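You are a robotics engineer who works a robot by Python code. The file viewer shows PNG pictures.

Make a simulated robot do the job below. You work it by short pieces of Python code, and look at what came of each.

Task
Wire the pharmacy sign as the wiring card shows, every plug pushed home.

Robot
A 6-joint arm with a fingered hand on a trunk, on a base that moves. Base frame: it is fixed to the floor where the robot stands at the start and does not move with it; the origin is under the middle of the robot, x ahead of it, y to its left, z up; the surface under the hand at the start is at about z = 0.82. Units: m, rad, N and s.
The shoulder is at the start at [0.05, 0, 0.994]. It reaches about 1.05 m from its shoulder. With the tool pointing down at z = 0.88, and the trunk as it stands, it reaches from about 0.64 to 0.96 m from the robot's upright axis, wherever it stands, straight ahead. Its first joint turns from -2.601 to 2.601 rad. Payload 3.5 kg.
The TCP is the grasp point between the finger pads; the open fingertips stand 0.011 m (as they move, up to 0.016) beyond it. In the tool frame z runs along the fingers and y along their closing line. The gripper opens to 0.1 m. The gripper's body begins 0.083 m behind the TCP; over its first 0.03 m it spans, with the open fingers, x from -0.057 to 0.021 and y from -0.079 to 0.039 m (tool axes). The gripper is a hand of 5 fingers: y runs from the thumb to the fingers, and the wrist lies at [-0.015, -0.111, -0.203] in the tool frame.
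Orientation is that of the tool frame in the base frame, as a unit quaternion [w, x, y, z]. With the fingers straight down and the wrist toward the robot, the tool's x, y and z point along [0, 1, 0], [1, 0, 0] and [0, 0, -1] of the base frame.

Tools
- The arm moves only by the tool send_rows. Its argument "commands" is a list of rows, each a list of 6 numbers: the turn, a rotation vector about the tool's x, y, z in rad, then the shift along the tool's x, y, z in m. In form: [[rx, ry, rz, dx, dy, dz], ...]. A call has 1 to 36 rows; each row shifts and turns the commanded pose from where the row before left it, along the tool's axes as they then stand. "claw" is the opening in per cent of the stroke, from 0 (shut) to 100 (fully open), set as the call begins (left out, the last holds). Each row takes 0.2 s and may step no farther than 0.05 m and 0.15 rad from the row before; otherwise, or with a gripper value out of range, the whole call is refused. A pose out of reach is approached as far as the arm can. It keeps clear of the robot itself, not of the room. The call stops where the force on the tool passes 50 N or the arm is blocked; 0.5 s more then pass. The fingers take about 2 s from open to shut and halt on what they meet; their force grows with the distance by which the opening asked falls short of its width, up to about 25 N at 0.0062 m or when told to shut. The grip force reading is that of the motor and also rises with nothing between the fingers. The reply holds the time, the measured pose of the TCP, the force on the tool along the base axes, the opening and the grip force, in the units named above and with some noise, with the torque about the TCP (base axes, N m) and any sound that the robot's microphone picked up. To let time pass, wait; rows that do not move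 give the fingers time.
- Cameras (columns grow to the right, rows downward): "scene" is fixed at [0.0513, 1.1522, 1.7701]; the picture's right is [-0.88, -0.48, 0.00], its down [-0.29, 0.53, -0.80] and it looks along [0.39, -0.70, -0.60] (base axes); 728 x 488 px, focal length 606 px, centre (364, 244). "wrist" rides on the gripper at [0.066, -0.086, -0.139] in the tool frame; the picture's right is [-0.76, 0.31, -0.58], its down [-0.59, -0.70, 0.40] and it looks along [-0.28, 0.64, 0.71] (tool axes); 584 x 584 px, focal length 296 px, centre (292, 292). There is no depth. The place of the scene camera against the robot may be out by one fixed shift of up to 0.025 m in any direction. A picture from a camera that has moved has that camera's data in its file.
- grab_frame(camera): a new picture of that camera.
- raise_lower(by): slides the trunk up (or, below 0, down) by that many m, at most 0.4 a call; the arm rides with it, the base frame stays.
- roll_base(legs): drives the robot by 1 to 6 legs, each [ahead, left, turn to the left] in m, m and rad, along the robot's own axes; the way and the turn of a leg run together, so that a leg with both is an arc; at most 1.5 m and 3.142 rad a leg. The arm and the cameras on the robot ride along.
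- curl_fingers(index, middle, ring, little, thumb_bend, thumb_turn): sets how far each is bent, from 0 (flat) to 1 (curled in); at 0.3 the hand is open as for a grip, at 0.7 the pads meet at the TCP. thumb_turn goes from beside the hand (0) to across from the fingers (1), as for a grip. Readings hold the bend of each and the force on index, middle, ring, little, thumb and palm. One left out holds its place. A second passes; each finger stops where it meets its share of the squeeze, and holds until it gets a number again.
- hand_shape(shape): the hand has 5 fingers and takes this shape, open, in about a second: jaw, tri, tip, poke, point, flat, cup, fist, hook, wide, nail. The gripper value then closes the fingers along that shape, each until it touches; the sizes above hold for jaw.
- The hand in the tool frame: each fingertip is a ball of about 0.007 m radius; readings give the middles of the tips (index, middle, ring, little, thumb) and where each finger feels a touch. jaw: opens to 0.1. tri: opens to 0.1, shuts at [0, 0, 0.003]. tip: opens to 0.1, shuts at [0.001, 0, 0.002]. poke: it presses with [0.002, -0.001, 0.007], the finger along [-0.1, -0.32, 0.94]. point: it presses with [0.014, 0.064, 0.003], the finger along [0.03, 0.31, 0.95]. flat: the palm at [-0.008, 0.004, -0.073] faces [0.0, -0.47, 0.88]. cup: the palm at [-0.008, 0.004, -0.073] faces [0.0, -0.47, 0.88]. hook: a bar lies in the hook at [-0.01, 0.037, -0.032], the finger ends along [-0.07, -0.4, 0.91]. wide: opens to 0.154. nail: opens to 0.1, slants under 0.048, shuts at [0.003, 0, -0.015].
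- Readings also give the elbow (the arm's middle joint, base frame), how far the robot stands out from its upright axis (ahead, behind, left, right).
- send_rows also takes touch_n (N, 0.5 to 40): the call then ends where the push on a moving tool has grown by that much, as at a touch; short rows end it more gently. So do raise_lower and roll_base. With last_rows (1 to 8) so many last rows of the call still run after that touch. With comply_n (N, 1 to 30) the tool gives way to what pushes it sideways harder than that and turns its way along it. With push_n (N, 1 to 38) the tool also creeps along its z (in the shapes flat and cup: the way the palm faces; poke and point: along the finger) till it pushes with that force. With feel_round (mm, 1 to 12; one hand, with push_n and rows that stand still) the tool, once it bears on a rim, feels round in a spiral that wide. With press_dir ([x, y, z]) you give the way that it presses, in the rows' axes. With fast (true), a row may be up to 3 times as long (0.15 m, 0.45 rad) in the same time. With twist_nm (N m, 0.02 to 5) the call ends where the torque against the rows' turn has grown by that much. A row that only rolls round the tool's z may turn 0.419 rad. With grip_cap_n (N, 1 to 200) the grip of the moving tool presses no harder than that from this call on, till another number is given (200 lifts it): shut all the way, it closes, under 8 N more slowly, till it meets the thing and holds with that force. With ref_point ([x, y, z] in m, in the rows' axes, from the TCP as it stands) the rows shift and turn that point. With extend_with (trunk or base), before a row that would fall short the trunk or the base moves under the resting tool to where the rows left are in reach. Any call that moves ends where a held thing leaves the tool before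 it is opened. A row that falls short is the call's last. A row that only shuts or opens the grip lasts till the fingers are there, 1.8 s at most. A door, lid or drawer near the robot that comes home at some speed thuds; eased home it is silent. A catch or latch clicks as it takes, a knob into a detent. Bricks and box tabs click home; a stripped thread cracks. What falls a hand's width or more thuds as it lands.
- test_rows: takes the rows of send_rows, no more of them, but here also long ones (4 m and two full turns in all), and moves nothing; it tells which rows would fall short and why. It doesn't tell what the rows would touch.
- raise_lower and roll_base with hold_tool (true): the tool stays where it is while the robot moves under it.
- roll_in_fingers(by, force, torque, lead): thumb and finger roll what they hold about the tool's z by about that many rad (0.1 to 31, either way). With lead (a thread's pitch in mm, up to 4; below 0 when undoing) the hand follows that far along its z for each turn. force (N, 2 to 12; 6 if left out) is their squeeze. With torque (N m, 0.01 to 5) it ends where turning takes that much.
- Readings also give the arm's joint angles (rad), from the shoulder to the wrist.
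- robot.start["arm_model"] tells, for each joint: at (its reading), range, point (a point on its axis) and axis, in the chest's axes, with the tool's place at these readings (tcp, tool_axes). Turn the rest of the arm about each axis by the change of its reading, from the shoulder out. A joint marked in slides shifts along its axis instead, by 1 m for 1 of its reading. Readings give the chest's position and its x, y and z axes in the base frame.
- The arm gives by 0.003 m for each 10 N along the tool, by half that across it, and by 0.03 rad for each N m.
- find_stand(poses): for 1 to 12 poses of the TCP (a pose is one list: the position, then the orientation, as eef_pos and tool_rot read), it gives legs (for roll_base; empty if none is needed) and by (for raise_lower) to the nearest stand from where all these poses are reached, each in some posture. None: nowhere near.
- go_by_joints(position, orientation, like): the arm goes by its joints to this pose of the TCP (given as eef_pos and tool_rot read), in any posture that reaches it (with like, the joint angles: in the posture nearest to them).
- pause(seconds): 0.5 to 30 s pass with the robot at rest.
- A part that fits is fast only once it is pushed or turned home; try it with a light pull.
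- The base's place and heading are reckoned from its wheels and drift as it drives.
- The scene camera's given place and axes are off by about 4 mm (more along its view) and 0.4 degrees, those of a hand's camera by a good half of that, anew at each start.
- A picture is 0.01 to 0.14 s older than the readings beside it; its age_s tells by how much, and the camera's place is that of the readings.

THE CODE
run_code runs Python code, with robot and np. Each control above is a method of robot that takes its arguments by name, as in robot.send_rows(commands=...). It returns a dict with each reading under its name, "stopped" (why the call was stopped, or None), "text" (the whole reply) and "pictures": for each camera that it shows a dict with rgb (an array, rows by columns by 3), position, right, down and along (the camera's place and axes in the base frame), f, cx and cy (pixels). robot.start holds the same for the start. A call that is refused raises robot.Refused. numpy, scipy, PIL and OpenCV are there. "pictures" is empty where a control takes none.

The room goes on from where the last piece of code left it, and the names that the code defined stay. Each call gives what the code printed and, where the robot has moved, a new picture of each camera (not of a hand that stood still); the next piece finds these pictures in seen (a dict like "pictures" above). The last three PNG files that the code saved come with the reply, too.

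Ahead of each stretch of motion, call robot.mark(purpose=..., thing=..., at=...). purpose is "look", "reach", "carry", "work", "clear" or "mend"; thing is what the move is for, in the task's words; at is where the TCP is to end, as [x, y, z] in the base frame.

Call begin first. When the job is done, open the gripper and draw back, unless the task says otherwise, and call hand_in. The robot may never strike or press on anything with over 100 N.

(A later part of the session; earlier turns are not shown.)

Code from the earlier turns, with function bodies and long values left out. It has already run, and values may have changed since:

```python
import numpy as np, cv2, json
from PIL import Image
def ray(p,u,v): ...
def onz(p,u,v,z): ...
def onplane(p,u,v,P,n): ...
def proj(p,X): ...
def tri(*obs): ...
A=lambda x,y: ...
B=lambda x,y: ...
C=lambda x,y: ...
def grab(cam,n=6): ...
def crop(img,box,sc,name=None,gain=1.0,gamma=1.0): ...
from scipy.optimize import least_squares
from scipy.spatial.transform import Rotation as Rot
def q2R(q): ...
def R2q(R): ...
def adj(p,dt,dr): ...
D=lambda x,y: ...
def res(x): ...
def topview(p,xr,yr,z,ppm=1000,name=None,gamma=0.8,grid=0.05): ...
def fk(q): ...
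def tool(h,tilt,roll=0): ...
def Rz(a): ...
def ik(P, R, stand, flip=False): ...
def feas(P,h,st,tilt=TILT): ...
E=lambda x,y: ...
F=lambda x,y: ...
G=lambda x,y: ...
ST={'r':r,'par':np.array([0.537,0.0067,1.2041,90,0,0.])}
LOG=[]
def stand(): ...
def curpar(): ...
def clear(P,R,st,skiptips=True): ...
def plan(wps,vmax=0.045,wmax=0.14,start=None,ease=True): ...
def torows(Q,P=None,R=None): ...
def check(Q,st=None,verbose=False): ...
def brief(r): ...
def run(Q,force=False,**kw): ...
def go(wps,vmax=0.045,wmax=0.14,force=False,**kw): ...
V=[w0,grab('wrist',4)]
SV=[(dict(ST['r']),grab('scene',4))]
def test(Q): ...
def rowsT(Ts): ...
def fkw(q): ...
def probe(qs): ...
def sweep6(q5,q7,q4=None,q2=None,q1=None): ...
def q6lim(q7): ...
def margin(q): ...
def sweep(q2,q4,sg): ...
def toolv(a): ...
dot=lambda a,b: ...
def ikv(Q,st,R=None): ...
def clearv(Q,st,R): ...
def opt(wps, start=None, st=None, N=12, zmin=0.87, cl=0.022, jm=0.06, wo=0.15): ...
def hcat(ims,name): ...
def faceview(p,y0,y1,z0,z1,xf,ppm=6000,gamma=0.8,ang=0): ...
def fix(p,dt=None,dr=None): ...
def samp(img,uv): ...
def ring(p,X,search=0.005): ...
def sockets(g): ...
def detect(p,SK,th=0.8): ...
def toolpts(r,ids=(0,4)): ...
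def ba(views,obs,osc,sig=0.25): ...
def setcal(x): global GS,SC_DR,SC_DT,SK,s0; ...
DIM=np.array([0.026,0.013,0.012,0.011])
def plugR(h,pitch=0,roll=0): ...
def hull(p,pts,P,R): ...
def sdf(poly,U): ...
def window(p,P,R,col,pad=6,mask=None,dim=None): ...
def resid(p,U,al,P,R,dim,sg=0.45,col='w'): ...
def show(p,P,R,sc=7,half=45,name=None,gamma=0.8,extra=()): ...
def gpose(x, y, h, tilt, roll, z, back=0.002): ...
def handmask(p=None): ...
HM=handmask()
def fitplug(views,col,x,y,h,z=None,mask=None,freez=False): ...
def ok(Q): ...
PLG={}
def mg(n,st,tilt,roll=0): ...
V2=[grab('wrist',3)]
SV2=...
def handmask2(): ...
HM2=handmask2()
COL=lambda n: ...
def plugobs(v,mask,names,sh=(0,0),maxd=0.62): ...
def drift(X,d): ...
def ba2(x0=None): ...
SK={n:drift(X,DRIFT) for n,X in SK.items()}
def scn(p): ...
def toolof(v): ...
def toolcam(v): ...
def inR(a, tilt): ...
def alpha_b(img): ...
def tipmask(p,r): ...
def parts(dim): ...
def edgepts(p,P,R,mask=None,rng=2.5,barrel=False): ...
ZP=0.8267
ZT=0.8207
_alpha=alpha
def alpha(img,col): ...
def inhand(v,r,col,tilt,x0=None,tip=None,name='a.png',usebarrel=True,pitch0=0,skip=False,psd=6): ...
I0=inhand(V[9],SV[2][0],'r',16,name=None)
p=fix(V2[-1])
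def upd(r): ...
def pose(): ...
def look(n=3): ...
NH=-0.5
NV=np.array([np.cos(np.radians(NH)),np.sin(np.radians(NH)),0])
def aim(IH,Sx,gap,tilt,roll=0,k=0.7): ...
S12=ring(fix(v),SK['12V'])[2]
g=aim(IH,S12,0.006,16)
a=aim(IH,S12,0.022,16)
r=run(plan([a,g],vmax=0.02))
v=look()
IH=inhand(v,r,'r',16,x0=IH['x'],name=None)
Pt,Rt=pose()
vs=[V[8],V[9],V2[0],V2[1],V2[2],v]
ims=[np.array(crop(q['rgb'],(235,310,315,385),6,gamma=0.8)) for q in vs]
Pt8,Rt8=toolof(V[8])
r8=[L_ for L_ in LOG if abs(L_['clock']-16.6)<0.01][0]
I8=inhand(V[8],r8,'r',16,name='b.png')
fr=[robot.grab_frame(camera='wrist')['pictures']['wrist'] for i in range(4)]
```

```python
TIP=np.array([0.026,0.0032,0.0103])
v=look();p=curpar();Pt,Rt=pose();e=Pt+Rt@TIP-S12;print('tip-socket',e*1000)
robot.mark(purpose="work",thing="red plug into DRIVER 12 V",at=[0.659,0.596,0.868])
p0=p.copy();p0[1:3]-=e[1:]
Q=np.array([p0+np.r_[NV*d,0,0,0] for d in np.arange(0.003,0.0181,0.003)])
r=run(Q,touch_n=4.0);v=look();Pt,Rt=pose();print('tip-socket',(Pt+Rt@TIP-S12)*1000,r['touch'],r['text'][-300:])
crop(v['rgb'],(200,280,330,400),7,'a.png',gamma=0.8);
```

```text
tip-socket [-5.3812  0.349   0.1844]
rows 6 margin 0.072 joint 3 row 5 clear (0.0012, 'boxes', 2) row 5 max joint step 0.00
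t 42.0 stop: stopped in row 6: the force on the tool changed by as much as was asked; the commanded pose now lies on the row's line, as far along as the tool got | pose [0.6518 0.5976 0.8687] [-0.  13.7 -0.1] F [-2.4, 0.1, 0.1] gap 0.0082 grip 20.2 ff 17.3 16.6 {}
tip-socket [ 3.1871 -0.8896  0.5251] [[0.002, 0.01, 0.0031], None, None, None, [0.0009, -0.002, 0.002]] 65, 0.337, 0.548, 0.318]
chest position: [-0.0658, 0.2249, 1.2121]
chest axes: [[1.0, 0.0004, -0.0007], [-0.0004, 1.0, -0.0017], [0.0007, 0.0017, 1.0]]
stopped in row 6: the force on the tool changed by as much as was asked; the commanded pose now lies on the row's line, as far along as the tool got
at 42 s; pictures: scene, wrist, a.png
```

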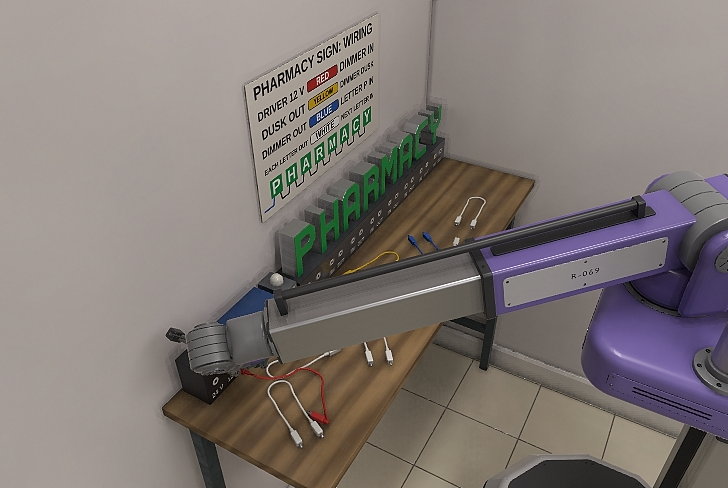

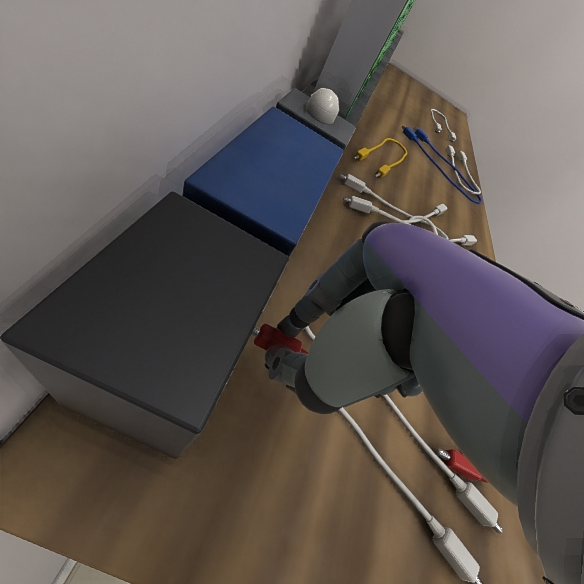

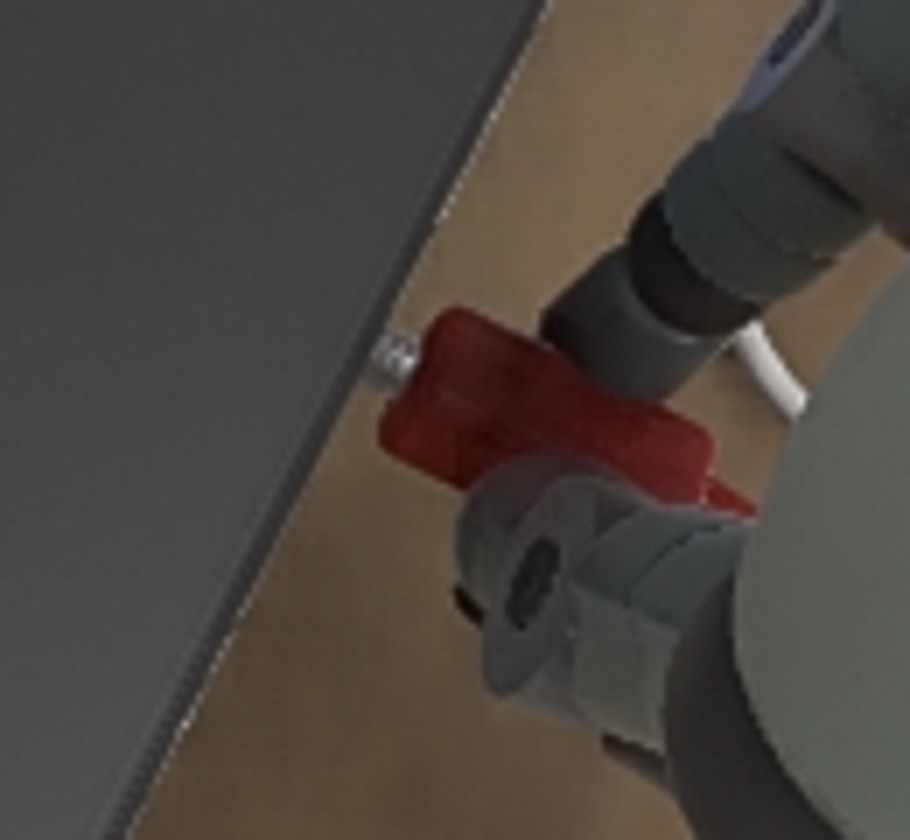

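```python
p0=curpar()
Q=np.array([p0+np.r_[NV*d,0,0,0] for d in np.arange(0.002,0.0121,0.002)])
r=run(Q,touch_n=14.0,force=True);v=look();Pt,Rt=pose();print('tip-socket',(Pt+Rt@TIP-S12)*1000,r['text'])
crop(v['rgb'],(200,280,330,400),7,'a.png',gamma=0.8);
```

```text
rows 6 margin 0.063 joint 3 row 5 clear (-0.0014, 'boxes', 2) row 5 max joint step 0.00
t 43.9 stop: stopped in row 6: the force on the tool changed by as much as was asked; the commanded pose now lies on the row's line, as far along as the tool got | pose [0.6558 0.5955 0.8695] [-0.  13.6 -0.1] F [-6.7, -0.9, -0.2] gap 0.0081 grip 25.2 ff 23.7 23.7 {}
tip-socket [ 6.9126 -0.8554  0.6518] clock: 43.9
eef_pos: [0.6558, 0.5955, 0.8695]
tool_rot: [0.001, 0.993, 0.0, 0.118]
ft_force: [-6.7, -0.9, -0.2]
torque: [-0.03, 0.0, -0.03]
finger_gap: 0.0081
grasp_force: 25.2
shape: tip
bend: [0.64, 1.0, 1.0, 1.0, 0.7, 1.0]
finger forces: [23.7, 0.0, 0.0, 0.1, 23.7, 0.1]
fingertips: [[0.0012, 0.014, 0.0035], [-0.0079, -0.0164, -0.0497], [-0.0225, -0.0194, -0.0558], [-0.0326, -0.0166, -0.0626], [-0.0011, -0.0051, 0.0008]]
touch: [[0.0001, 0.0109, 0.0021], -, -, -, [-0.0015, -0.0003, 0.0018]]
joint angles: [-0.668, 1.384, 0.0, 0.311, -0.63, -1.649, 2.356]
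elbow: [0.5138, 0.6452, 1.0841]
joints allow a turn about the tool's z of: [0.175, -1.92]
trunk travel left (down, up): [-0.707, 0.003]
robot x, y, heading: [-0.0704, 0.2259, 0.001]
stands out: [0.769, 0.337, 0.548, 0.318]
chest position: [-0.0662, 0.2249, 1.2121]
chest axes: [[1.0, 0.0002, -0.0002], [-0.0002, 1.0, -0.0017], [0.0002, 0.0017, 1.0]]
stopped in row 6: the force on the tool changed by as much as was asked; the commanded pose now lies on the row's line, as far along as the tool got
at 44 s; pictures: scene, wrist, a.png
```

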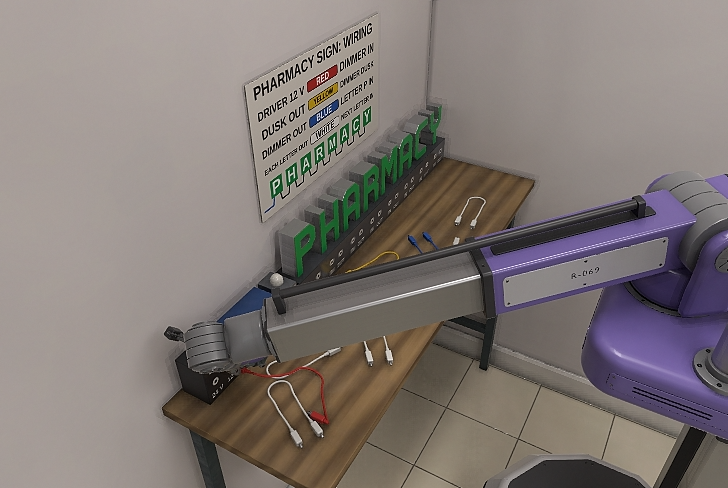

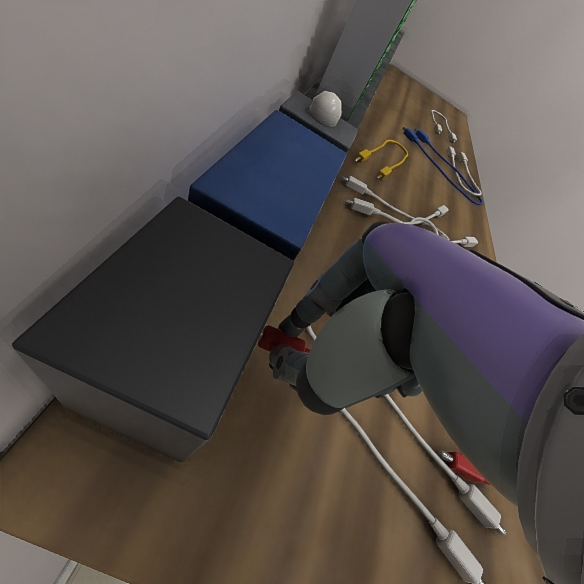

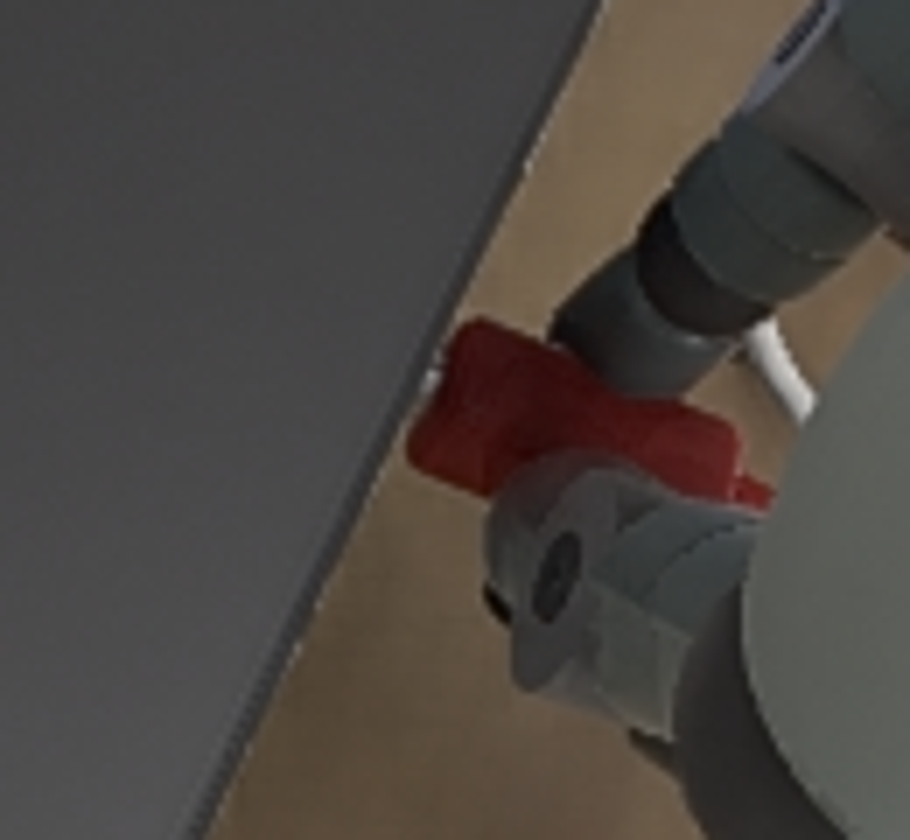

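```python
def fitworld(views,col,P,a,masks,cons=None,rngs=(2.5,1.5),sc=9,half=40,name='a.png',alphainit=True):
    x=np.r_[P,a];b=parts(DIM)[0]
    cons=cons or (lambda x:[])
    if alphainit:
        for sg,pad in ((1.5,8),(0.7,5)):
            Wn=[window(p,x[:3],plugR(*x[3:]),col,pad=pad,mask=m) for p,m in zip(views,masks)]
            f=lambda x:np.concatenate([resid(p,*w,x[:3],plugR(*x[3:]),DIM,sg)/0.6 for p,w in zip(views,Wn)]+[cons(x)])
            x=least_squares(f,x,x_scale=[0.001]*3+[3]*3,loss='soft_l1',f_scale=1.5,max_nfev=25).x
    for rng in rngs:
        Es=[edgepts(p,x[:3],plugR(*x[3:]),m,rng) for p,m in zip(views,masks)]
        f=lambda x:np.concatenate([sdf(hull(p,b,x[:3],plugR(*x[3:])),e)/0.6 for p,e in zip(views,Es)]+[cons(x)])
        o=least_squares(f,x,x_scale=[0.001]*3+[3]*3,loss='soft_l1',f_scale=1.0,max_nfev=25);x=o.x
    ims=[show(p,x[:3],plugR(*x[3:]),sc=sc if p['rgb'].shape[0]==584 else sc*2,half=half if p['rgb'].shape[0]==584 else half//2) for p in views]
    if name: hcat(ims,name)
    return x,ims
def seated(v,r,Sx,col,name='a.png'):
    p=fix(v);Pt,Rt=toolof(v);tc=[Pt+Rt@np.array(r['touch'][i]) for i in (0,4)];mid=(tc[0]+tc[1])/2
    def cons(x):
        R=plugR(*x[3:]);t=x[:3]+R[:,0]*(DIM[0]/2+DIM[3]);t=t-R[:,0]*max(0,(t-Sx)@NV)/2
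        return np.r_[(t-Sx)[1:]/0.0006,((mid-x[:3])@R)[1]/0.001,x[4]/8,x[5]/10]
    x,ims=fitworld([p],col,mid+[0.002,0,-0.003],[NH,0,0],[tipmask(toolcam(v),r)],cons,name=name)
    R=plugR(*x[3:]);t=x[:3]+R[:,0]*(DIM[0]/2+DIM[3]);print('tip-socket mm',np.round((t-Sx)*1000,1),'gap mm %.1f'%((Sx-x[:3]-R[:,0]*DIM[0]/2)@NV*1000),'ypr',np.round(x[3:],1),'pinch in plug',np.round((mid-x[:3])@R*1000,1))
    return x,ims
xs,_=seated(v,r,S12,'r')
```

```text
tip-socket mm [3.9 0.2 0.1] gap mm 5.4 ypr [ 8.8  6.4 -4.2] pinch in plug [-1.3  0.3  5.3]
at 44 s; pictures: a.png
```

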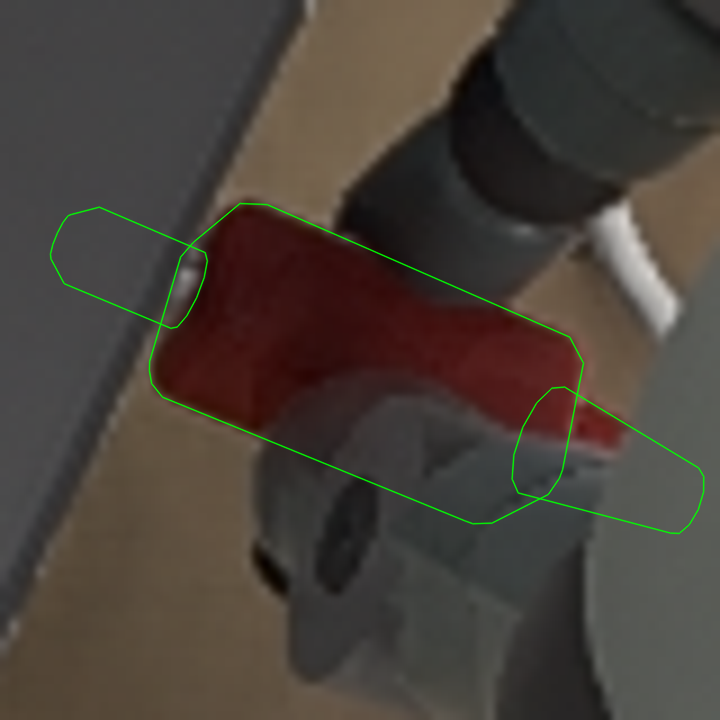

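```python
def about(p0,Cw,dh,dt,dr=0):
    R0_=tool(*p0[3:]);loc=R0_.T@(Cw-p0[:3]);a=p0[3:]+[dh,dt,dr];return np.r_[Cw-tool(*a)@loc,a]
p0=curpar();Cw=S12+NV*0.002
Q=np.array([about(p0,Cw,-8*s,-3*s) for s in (0.25,0.5,0.75,1,1,1,1)])
pdir=[float(k) for k in pose()[1].T@NV]
r=run(Q,force=True,push_n=8.0,press_dir=pdir);v=look();print(r['text'])
xs,_=seated(v,r,S12,'r')
```

```text
rows 7 margin -0.037 joint 3 row 3 clear (0.0074, 'boxes', 2) row 0 max joint step 0.03
t 45.1 stop: None | pose [0.6568 0.6004 0.8709] [-7.7 10.8 -0.1] F [-5.5, 0.7, 0.5] gap 0.0081 grip 25.3 ff 23.7 24.3 {}
clock: 45.1
eef_pos: [0.6568, 0.6004, 0.8709]
tool_rot: [0.007, 0.993, -0.067, 0.094]
ft_force: [-5.5, 0.7, 0.5]
torque: [-0.01, 0.03, 0.02]
finger_gap: 0.0081
grasp_force: 25.3
shape: tip
bend: [0.64, 1.0, 1.0, 1.0, 0.7, 1.0]
finger forces: [23.7, 0.1, 0.0, 0.1, 24.3, 0.0]
fingertips: [[0.0012, 0.014, 0.0035], [-0.0079, -0.0164, -0.0497], [-0.0225, -0.0194, -0.0558], [-0.0326, -0.0166, -0.0626], [0.0007, -0.006, 0.0006]]
touch: [[-0.0003, 0.0116, 0.0026], -, -, -, [-0.0003, -0.0015, 0.0016]]
joint angles: [-0.658, 1.395, 0.0, 0.335, -0.567, -1.751, 2.424]
elbow: [0.5405, 0.6543, 1.0853]
out of reach, approached as far as the arm can: row 4 (row 4: joint 3 at its end (1 is at the shoulder); short by 0.0 m and 0.0 rad)
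joints allow a turn about the tool's z of: [0.0, -4.189]
trunk travel left (down, up): [-0.707, 0.003]
robot x, y, heading: [-0.0706, 0.2259, 0.001]
stands out: [0.792, 0.337, 0.556, 0.318]
chest position: [-0.0662, 0.2251, 1.2121]
chest axes: [[1.0, 0.0006, -0.0004], [-0.0006, 1.0, -0.0018], [0.0004, 0.0018, 1.0]]
tip-socket mm [ 5.1  0.2 -0.1] gap mm 4.3 ypr [ 0.   3.2 -2. ] pinch in plug [-1.9 -0.2  4.1]
at 45 s; pictures: scene, wrist, a.png
```

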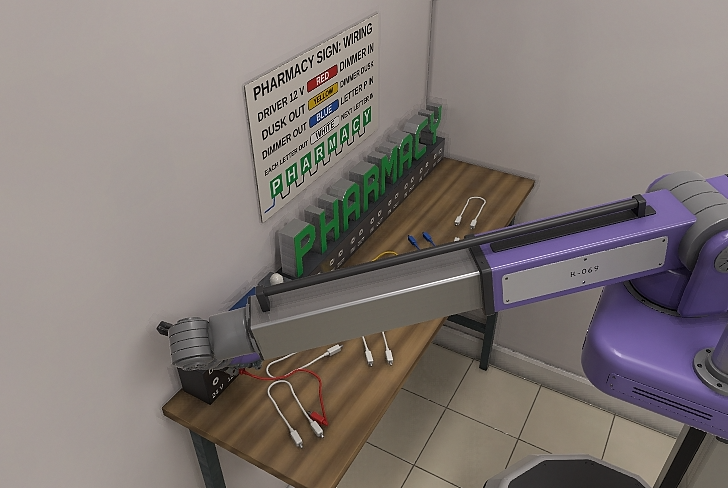

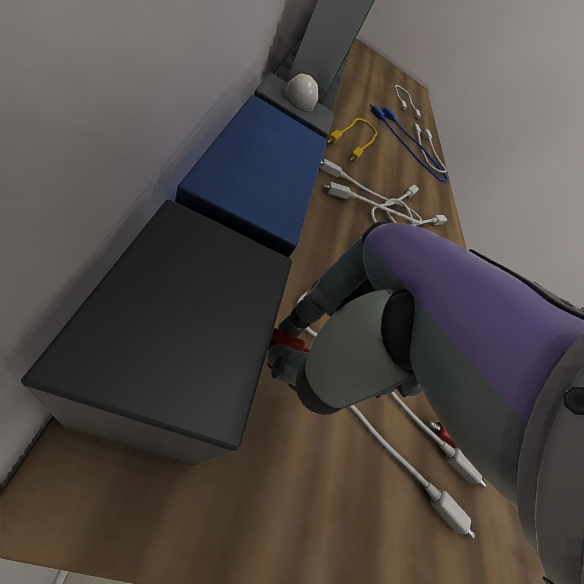

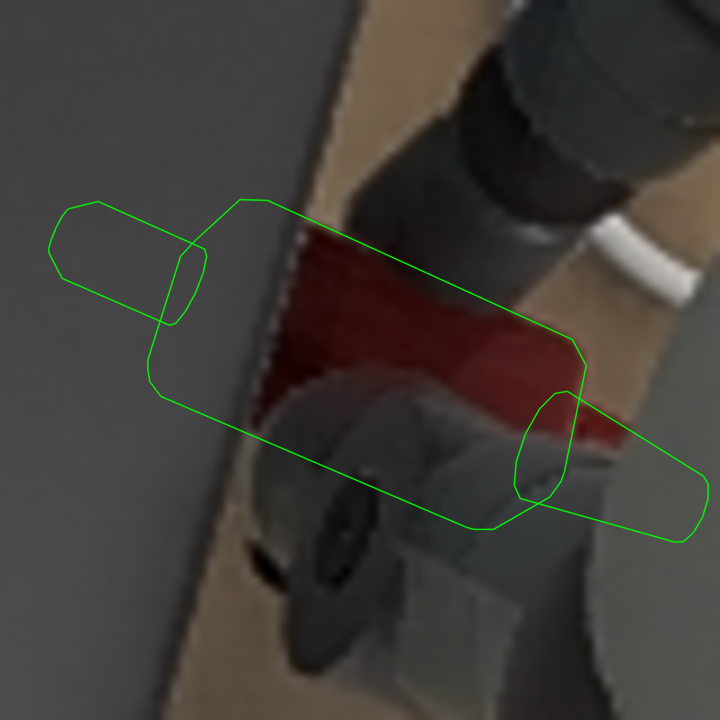

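```python
def parof(P,R,g):
    return np.r_[P,least_squares(lambda a:Rot.from_matrix(tool(*a).T@R).as_rotvec(),g).x]
def rollabout(p0,Cw,deg):
    Rr=Rot.from_rotvec(NV*np.radians(deg)).as_matrix();return parof(Cw+Rr@(p0[:3]-Cw),Rr@tool(*p0[3:]),p0[3:])
p0=curpar()
Q=np.array([rollabout(p0,S12,8*s) for s in (0.33,0.67,1,1,1,1,1,1)])
pdir=[float(k) for k in pose()[1].T@NV]
r=run(Q,force=True,push_n=12.0,press_dir=pdir);v=look();print(r['text'])
xs,_=seated(v,r,S12,'r')
```

```text
rows 8 margin 0.005 joint 3 row 0 clear (0.0083, 'boxes', 2) row 0 max joint step 0.04
t 47.0 stop: None | pose [0.66   0.5983 0.8726] [-7.9  9.6  7.9] F [-9.0, 0.9, 0.4] gap 0.0077 grip 25.0 ff 22.9 23.9 {'mean force': [-8.07, 0.46, 0.36], 'heard': 'snap'}
clock: 47.0
eef_pos: [0.66, 0.5983, 0.8726]
tool_rot: [-0.063, 0.991, -0.074, 0.088]
ft_force: [-9.0, 0.9, 0.4]
mean force: [-8.07, 0.46, 0.36]
torque: [0.02, 0.06, 0.03]
finger_gap: 0.0077
grasp_force: 25.0
shape: tip
bend: [0.65, 1.0, 1.0, 1.0, 0.7, 1.0]
finger forces: [22.9, 0.0, 0.0, 0.0, 23.9, 0.1]
fingertips: [[0.0012, 0.014, 0.0035], [-0.0079, -0.0164, -0.0497], [-0.0225, -0.0194, -0.0558], [-0.0326, -0.0166, -0.0626], [0.0001, -0.0057, 0.0018]]
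touch: [[0.001, 0.0102, 0.0029], -, -, -, [-0.0008, -0.0018, 0.0023]]
joint angles: [-0.623, 1.41, 0.0, 0.319, -0.463, -1.669, 2.412]
elbow: [0.5446, 0.6278, 1.1002]
joints allow a turn about the tool's z of: [0.175, -2.094]
trunk travel left (down, up): [-0.707, 0.003]
robot x, y, heading: [-0.0706, 0.2259, 0.001]
stands out: [0.796, 0.337, 0.526, 0.318]
chest position: [-0.0662, 0.2256, 1.2114]
chest axes: [[1.0, 0.0006, -0.0001], [-0.0006, 1.0, -0.0018], [0.0001, 0.0018, 1.0]]
heard: snap
tip-socket mm [-2.6 -0.2  0. ] gap mm 12.0 ypr [-1.2 -3.6  9.6] pinch in plug [ 9.  -0.2  3.4]
at 47 s; pictures: scene, wrist, a.png
```

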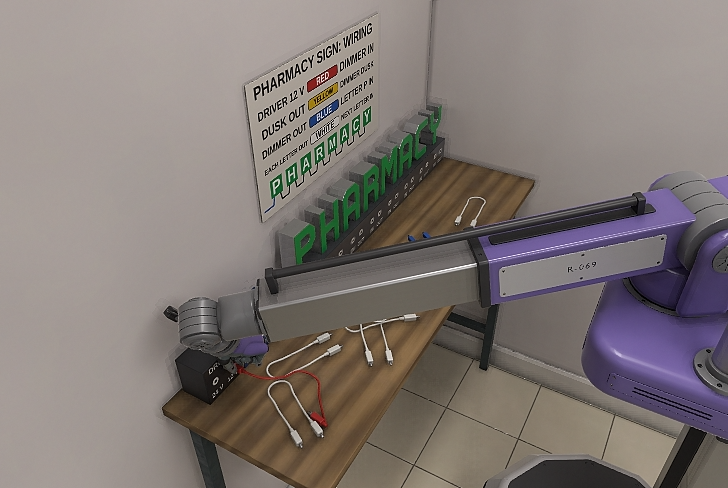

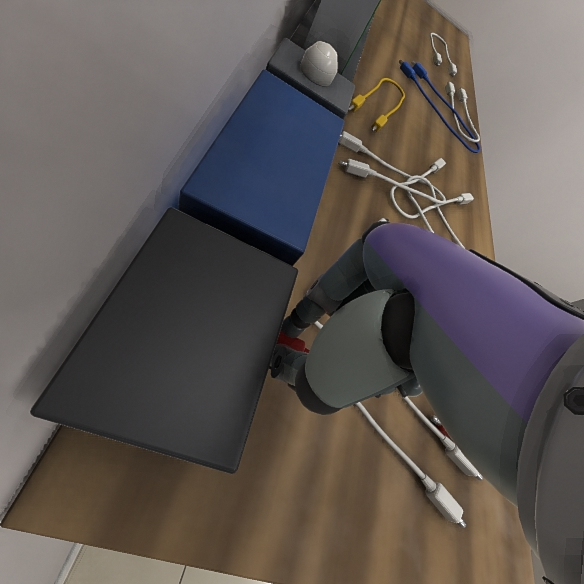

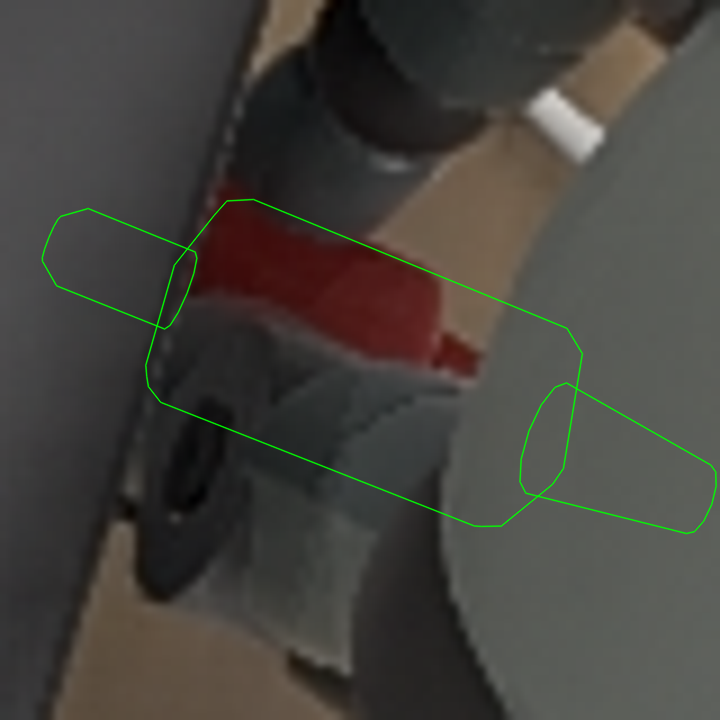

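```python
sv=scn(grab('scene',6))
topview(sv,(0.40,0.70),(0.42,0.72),ZP,3200,'a.png');
```

```text
at 47 s; pictures: a.png
```

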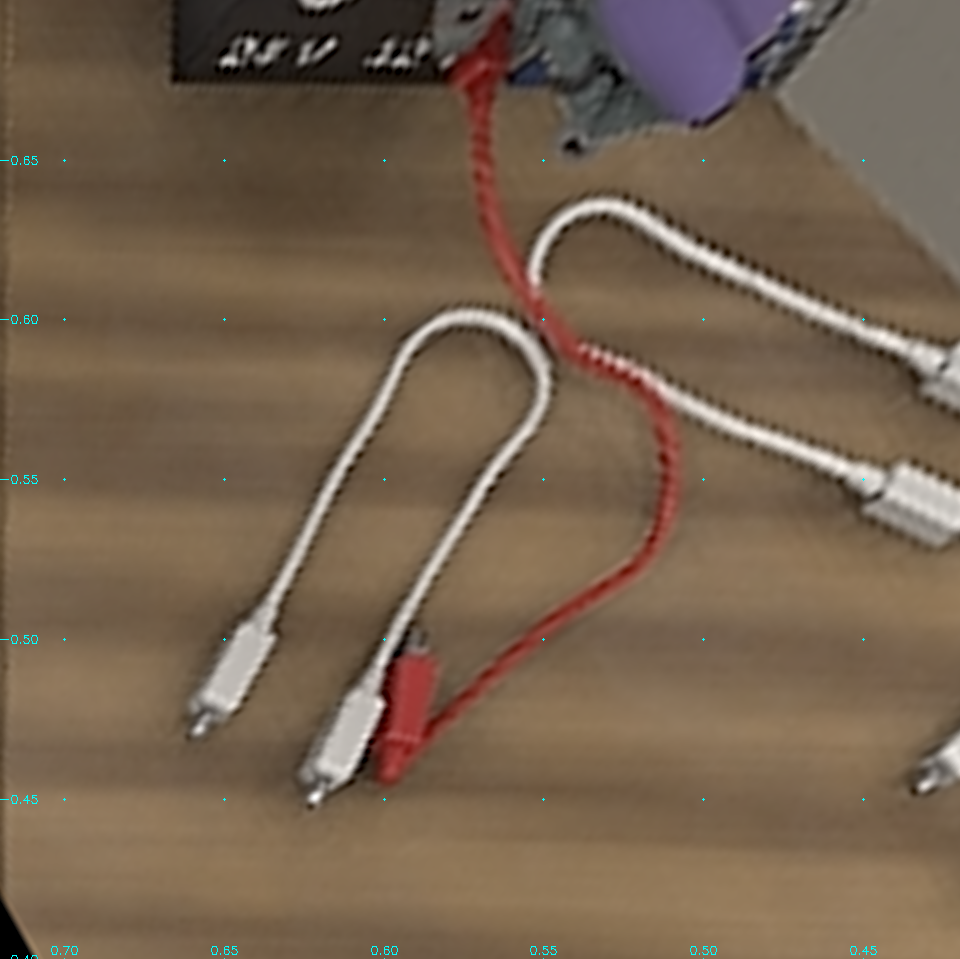

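```python
def fitflat(views,col,x,y,h,masks=None,name='a.png',free=False,**kw):
    masks=masks or [None if p['rgb'].shape[0]!=584 else (HM|HM2) for p in views]
    k=0.05 if free else 1
    xx,ims=fitworld(views,col,[x,y,ZP],[h,0,0],masks,lambda a:np.array([(a[2]-ZP)/0.0001*k,a[4]/0.3*k,a[5]/0.3*k]),name=name,**kw)
    print('flat',np.round(xx[:3],4),np.round(xx[3:],1));return np.array([xx[0],xx[1],xx[3]])
PLG['WA2']=fitflat([sv,fix(V2[2])],'w',*PLG['WA2'],half=50,sc=6)
ZG=ZT+0.0095;ZH=0.850
def depart(back=0.012,up=0.028):
    p=curpar();a=p.copy();a[:3]+=[-0.003,0,0.012];b=p.copy();b[:3]+=[-back,0,up];return p,a,b
def goto_plug(pl,tilt,roll,via=(),claw=28,release=True,zmin=0.86,do=True,**kw):
    g=gpose(*pl,tilt,roll,ZH);g2=g.copy();g2[2]+=0.012
    if release:
        p,a,b=depart();Q=np.vstack([p,a,opt(list(via)+[g2],start=b,zmin=zmin,**kw),g]);Q=np.insert(Q,2,b,0)
    else: Q=np.vstack([opt(list(via)+[g2],zmin=zmin,**kw),g])
    if not do: return Q
    check(Q)
    if check(Q[3:]) and ok(Q):
        r=run(Q,force=True,claw=claw);return r
    raise Exception('path')
Q=goto_plug(PLG['WA2'],28,3,do=False,via=[(0.56,0.62,0.91,70,20,5)]);check(Q,verbose=True);ok(Q)
```

```text
flat [0.4922 0.6476 0.8266] [150.4  -0.2   0.4]
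rows 25 margin 0.063 joint 3 row 0 clear (0.0052, 'boxes', 2) row 0 max joint step 0.26
[ 0.66   0.597  0.872 -7.747  9.443  7.936] [-0.62  1.41  0.    0.32 -0.46 -1.67  2.41] (0.0052, 'boxes', 2)
[ 0.657  0.597  0.884 -7.747  9.443  7.936] [-0.63  1.42  0.    0.31 -0.46 -1.68  2.4 ] (0.0082, 'boxes', 2)
[ 0.648  0.597  0.9   -7.747  9.443  7.936] [-0.63  1.44  0.    0.31 -0.46 -1.7   2.4 ] (0.0179, 'boxes', 2)
[ 0.642  0.598  0.902 -2.93  10.179  7.725] [-0.64  1.44  0.    0.29 -0.49 -1.66  2.34] (0.022, 'boxes', 2)
[ 0.632  0.6    0.904  5.093 11.385  7.38 ] [-0.66  1.44  0.    0.27 -0.53 -1.59  2.25] (0.0287, 'boxes', 2)
[ 0.622  0.603  0.906 13.11  12.562  7.045] [-0.67  1.43  0.    0.25 -0.56 -1.51  2.16] (0.035, 'boxes', 2)
[ 0.612  0.605  0.907 21.12  13.709  6.721] [-0.68  1.43  0.    0.22 -0.58 -1.43  2.06] (0.0411, 'boxes', 2)
[ 0.603  0.607  0.909 29.126 14.825  6.407] [-0.69  1.42  0.    0.2  -0.59 -1.34  1.97] (0.047, 'boxes', 2)
[ 0.594  0.61   0.909 37.127 15.909  6.105] [-0.69  1.42  0.    0.18 -0.59 -1.24  1.87] (0.0528, 'boxes', 2)
[ 0.585  0.612  0.91  45.124 16.96   5.816] [-0.69  1.41  0.    0.16 -0.58 -1.15  1.76] (0.0585, 'boxes', 2)
[ 0.577  0.615  0.91  53.118 17.975  5.539] [-0.68  1.4   0.    0.14 -0.55 -1.05  1.64] (0.0642, 'boxes', 2)
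[ 0.569  0.617  0.91  61.108 18.954  5.276] [-0.67  1.39  0.    0.12 -0.5  -0.95  1.5 ] (0.0699, 'boxes', 2)
[ 0.561  0.62   0.91  69.095 19.896  5.027] [-0.65  1.39  0.    0.11 -0.42 -0.86  1.34] (0.0756, 'boxes', 2)
[ 0.553  0.622  0.91  77.079 20.806  4.79 ] [-0.63  1.38  0.    0.1  -0.32 -0.79  1.15] (0.0814, 'boxes', 2)
[ 0.546  0.625  0.908 85.061 21.694  4.559] [-0.61  1.37  0.    0.09 -0.18 -0.73  0.93] (0.0873, 'boxes', 2)
[ 0.539  0.627  0.905 93.04  22.559  4.336] [-0.58  1.36  0.    0.09 -0.02 -0.69  0.69] (0.0924, 'table', 5)
[  0.532   0.63    0.902 101.017  23.401   4.12 ] [-0.56  1.35  0.    0.09  0.16 -0.68  0.43] (0.0883, 'table', 5)
[  0.526   0.633   0.897 108.992  24.217   3.914] [-0.53  1.34  0.    0.09  0.33 -0.7   0.18] (0.0834, 'table', 5)
[  0.519   0.635   0.892 116.965  25.006   3.716] [-0.51  1.34  0.    0.1   0.48 -0.75 -0.05] (0.0777, 'table', 5)
[  0.513   0.638   0.886 124.936  25.767   3.528] [-0.49  1.33  0.    0.11  0.59 -0.82 -0.25] (0.0714, 'table', 5)
[  0.507   0.64    0.88  132.907  26.499   3.351] [-0.48  1.32  0.    0.13  0.68 -0.91 -0.41] (0.0646, 'table', 5)
[  0.502   0.643   0.873 140.876  27.2     3.184] [-0.47  1.31  0.    0.14  0.73 -1.   -0.56] (0.0574, 'table', 5)
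[  0.498   0.645   0.867 147.251  27.739   3.06 ] [-0.47  1.31  0.    0.16  0.76 -1.07 -0.65] (0.0514, 'table', 5)
[  0.496   0.646   0.865 150.439  28.      3.   ] [-0.47  1.3   0.    0.17  0.77 -1.11 -0.7 ] (0.0483, 'table', 5)
[  0.496   0.646   0.853 150.439  28.      3.   ] [-0.47  1.29  0.    0.17  0.78 -1.1  -0.71] (0.0363, 'table', 5)
at 47 s; pictures: scene, wrist, a.png
```

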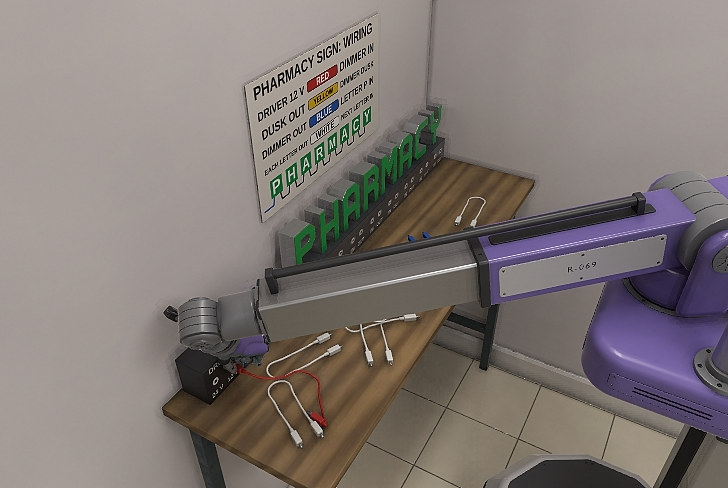

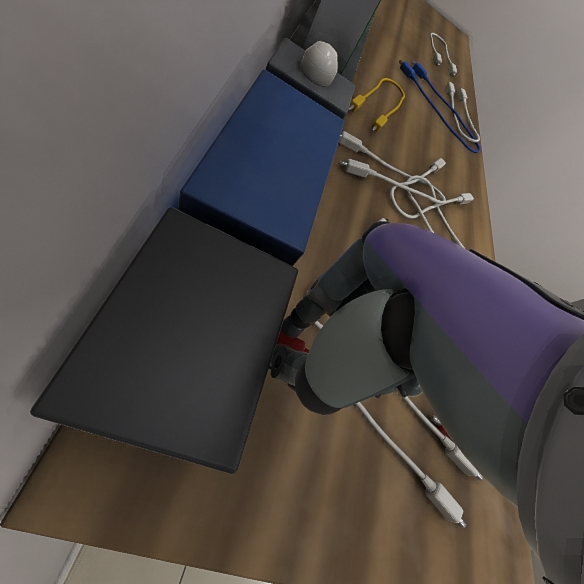

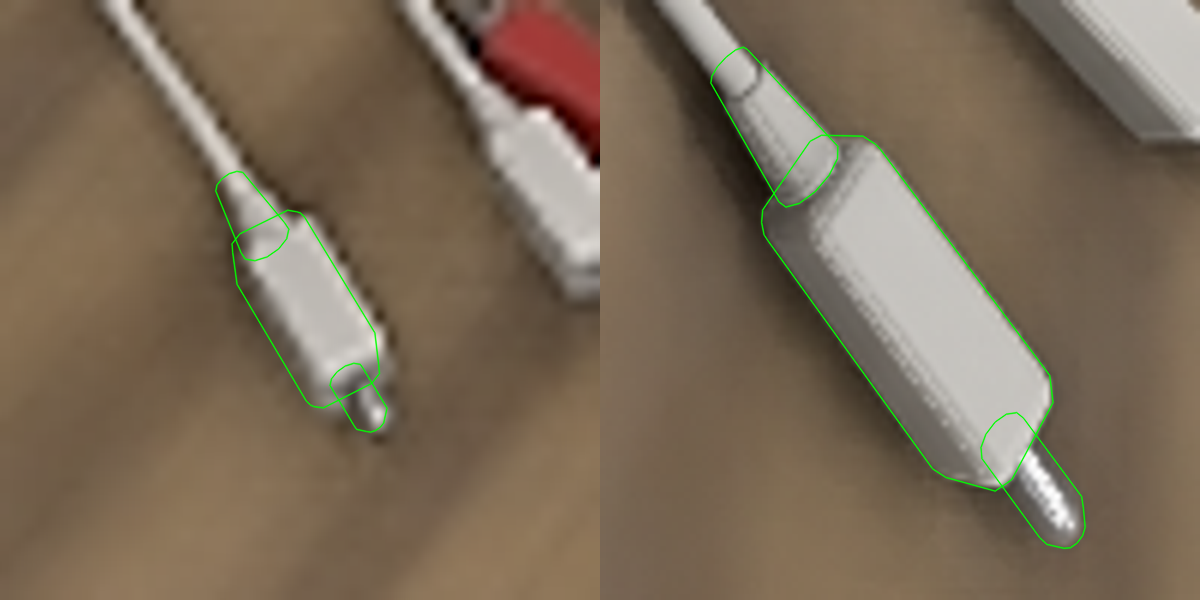

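```python
def release(thing,claw=27):
    p=curpar();a=p.copy();a[:3]+=[-0.004,0,0.010];b=p.copy();b[:3]+=[-0.012,0,0.024]
    robot.mark(purpose="clear",thing=thing,at=[float(k) for k in b[:3]])
    rows=torows(np.array([p,a,b]));rows[0]=[0.0]*6
    r=upd(robot.send_rows(commands=rows,claw=claw));ST['par']=b;brief(r);return r
def reach(pl,tilt,roll,thing,via=(),zmin=0.86,do=True,zh=None,**kw):
    g=gpose(*pl,tilt,roll,zh or ZH);g2=g.copy();g2[2]+=0.014
    Q=np.vstack([opt(list(via)+[g2],zmin=zmin,**kw),g])
    if not do: return Q
    if check(Q) and ok(Q):
        robot.mark(purpose="reach",thing=thing,at=[float(k) for k in gpose(*pl,tilt,roll,ZG)[:3]])
        return run(Q,force=True,claw=27)
    raise Exception('path')
release("red plug in DRIVER 12 V");v=look();VR=v
r=reach(PLG['WA2'],28,3,"white lead for C OUT to Y IN, first plug",via=[(0.56,0.62,0.905,70,20,5)]);v=look();sv=scn(grab('scene',4))
pl=fitflat([fix(v)],'w',*PLG['WA2'],name=None);
hcat([show(fix(v),np.r_[pl[:2],ZP],plugR(pl[2]),sc=6,half=60),show(sv,SK['12V']-NV*0.014,plugR(NH),sc=18,half=20)],'a.png');
```

```text
t 50.4 stop: None | pose [0.6494 0.5978 0.8958] [-7.8  9.5  7.8] F [0.2, -0.3, -0.7] gap 0.0304 grip 0.0 ff 0.1 0.1 {}
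rows 22 margin 0.190 joint 3 row 0 clear (0.0208, 'boxes', 2) row 0 max joint step 0.26
rows 22 margin 0.190 joint 3 row 0 clear (0.0208, 'boxes', 2) row 0 max joint step 0.26
t 55.2 stop: None | pose [0.4962 0.645  0.8511] [150.6  27.6   2.9] F [-1.3, 0.3, -0.4] gap 0.0304 grip 0.0 ff 0.0 0.0 {}
flat [0.4893 0.6469 0.8267] [148.5  -0.   -0.1]
at 55 s; pictures: scene, wrist, a.png
```

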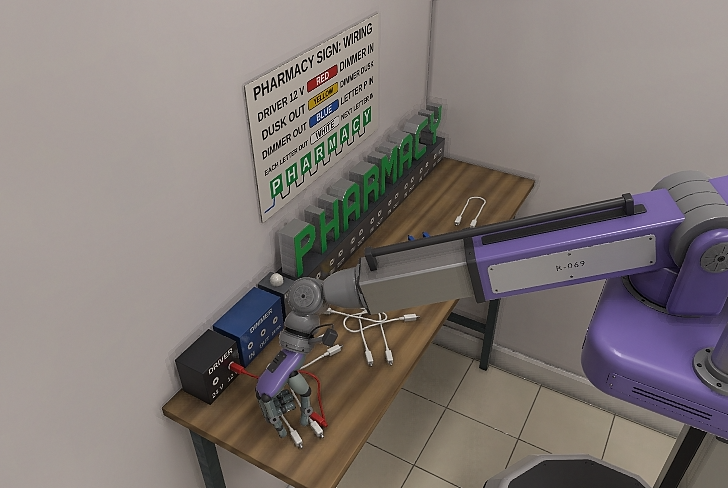

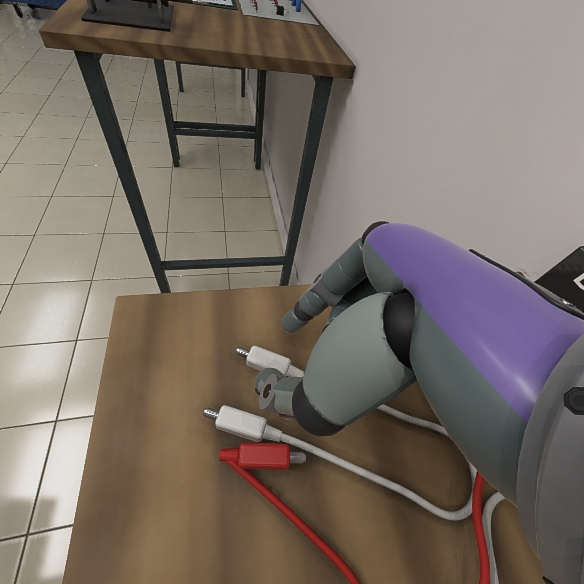

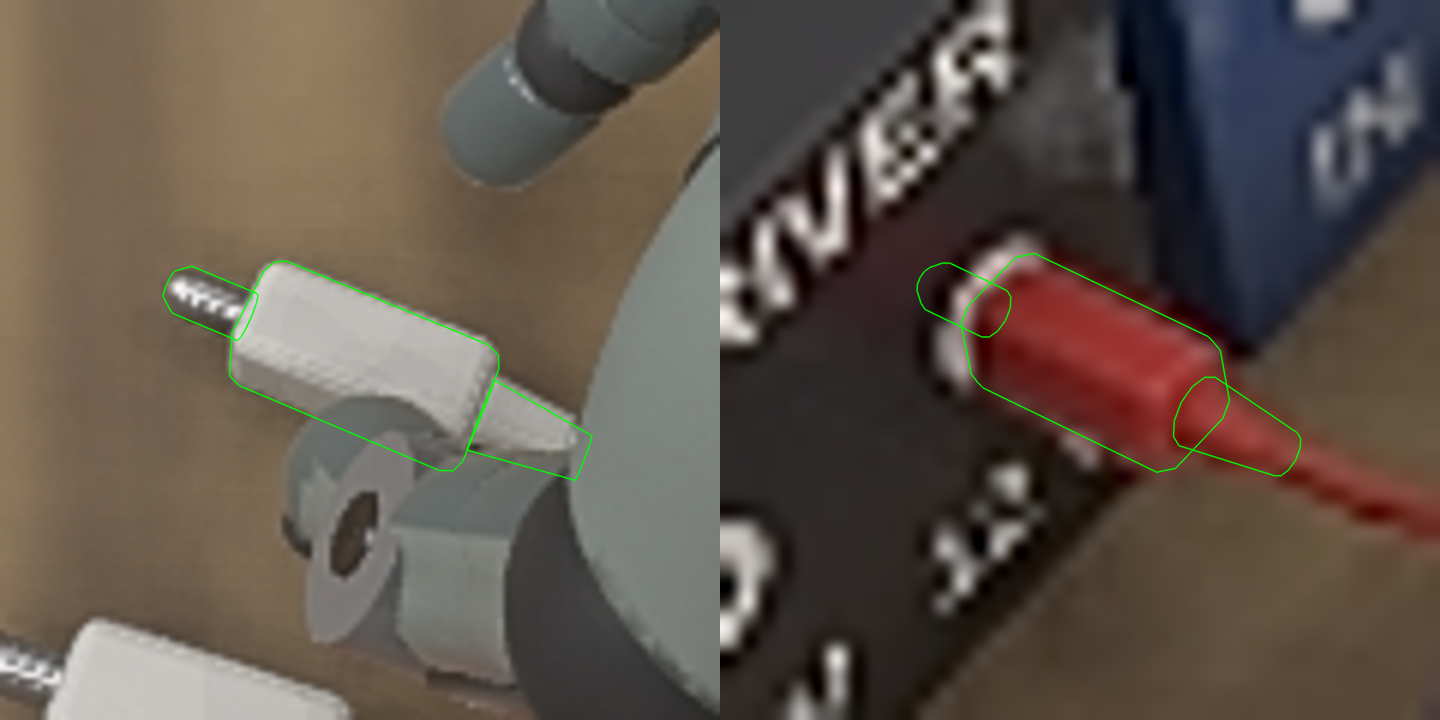

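```python
def grasp(pl,tilt,roll,back=0.0015):
    Q=np.array([gpose(*pl,tilt,roll,z,back) for z in (0.841,0.835,0.8315,0.829,0.827)])
    r=run(Q,touch_n=2.0,force=True);tp=toolpts(r);print('tips',tp[:,2])
    vg=look(2)
    r=upd(robot.send_rows(commands=[[0.0]*6],claw=0));brief(r);print(r.get('touch'),r['fingertips'][0],r['fingertips'][4])
    return r,vg
r,vg=grasp(pl,28,3);v=look()
hcat([show(fix(q),np.r_[pl[:2],ZP],plugR(pl[2]),sc=7,half=50) for q in (vg,v)],'a.png');print(pose()[0])
```

```text
rows 5 margin 0.585 joint 1 row 4 clear (0.0133, 'table', 5) row 4 max joint step 0.01
t 57.1 stop: stopped in row 5: the force on the tool changed by as much as was asked; the commanded pose now lies on the row's line, as far along as the tool got | pose [0.4923 0.648  0.8328] [148.4  28.1   2.8] F [0.0, -0.2, 0.6] gap 0.0304 grip 0.0 ff 0.8 0.1 {}
tips [0.8288 0.831 ]
t 59.3 stop: None | pose [0.4924 0.6478 0.8325] [148.4  28.    2.9] F [0.5, -0.2, -0.4] gap 0.0153 grip 10.9 ff 9.8 9.7 {'mean force': [-0.15, -0.04, 0.37]}
[[0.0024, 0.0092, 0.0028], None, None, None, [0.0012, -0.0031, 0.0022]] [0.0019, 0.0137, 0.003] [0.0001, -0.0092, 0.0017]
[0.492  0.6467 0.8319]
at 59 s; pictures: scene, wrist, a.png
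```

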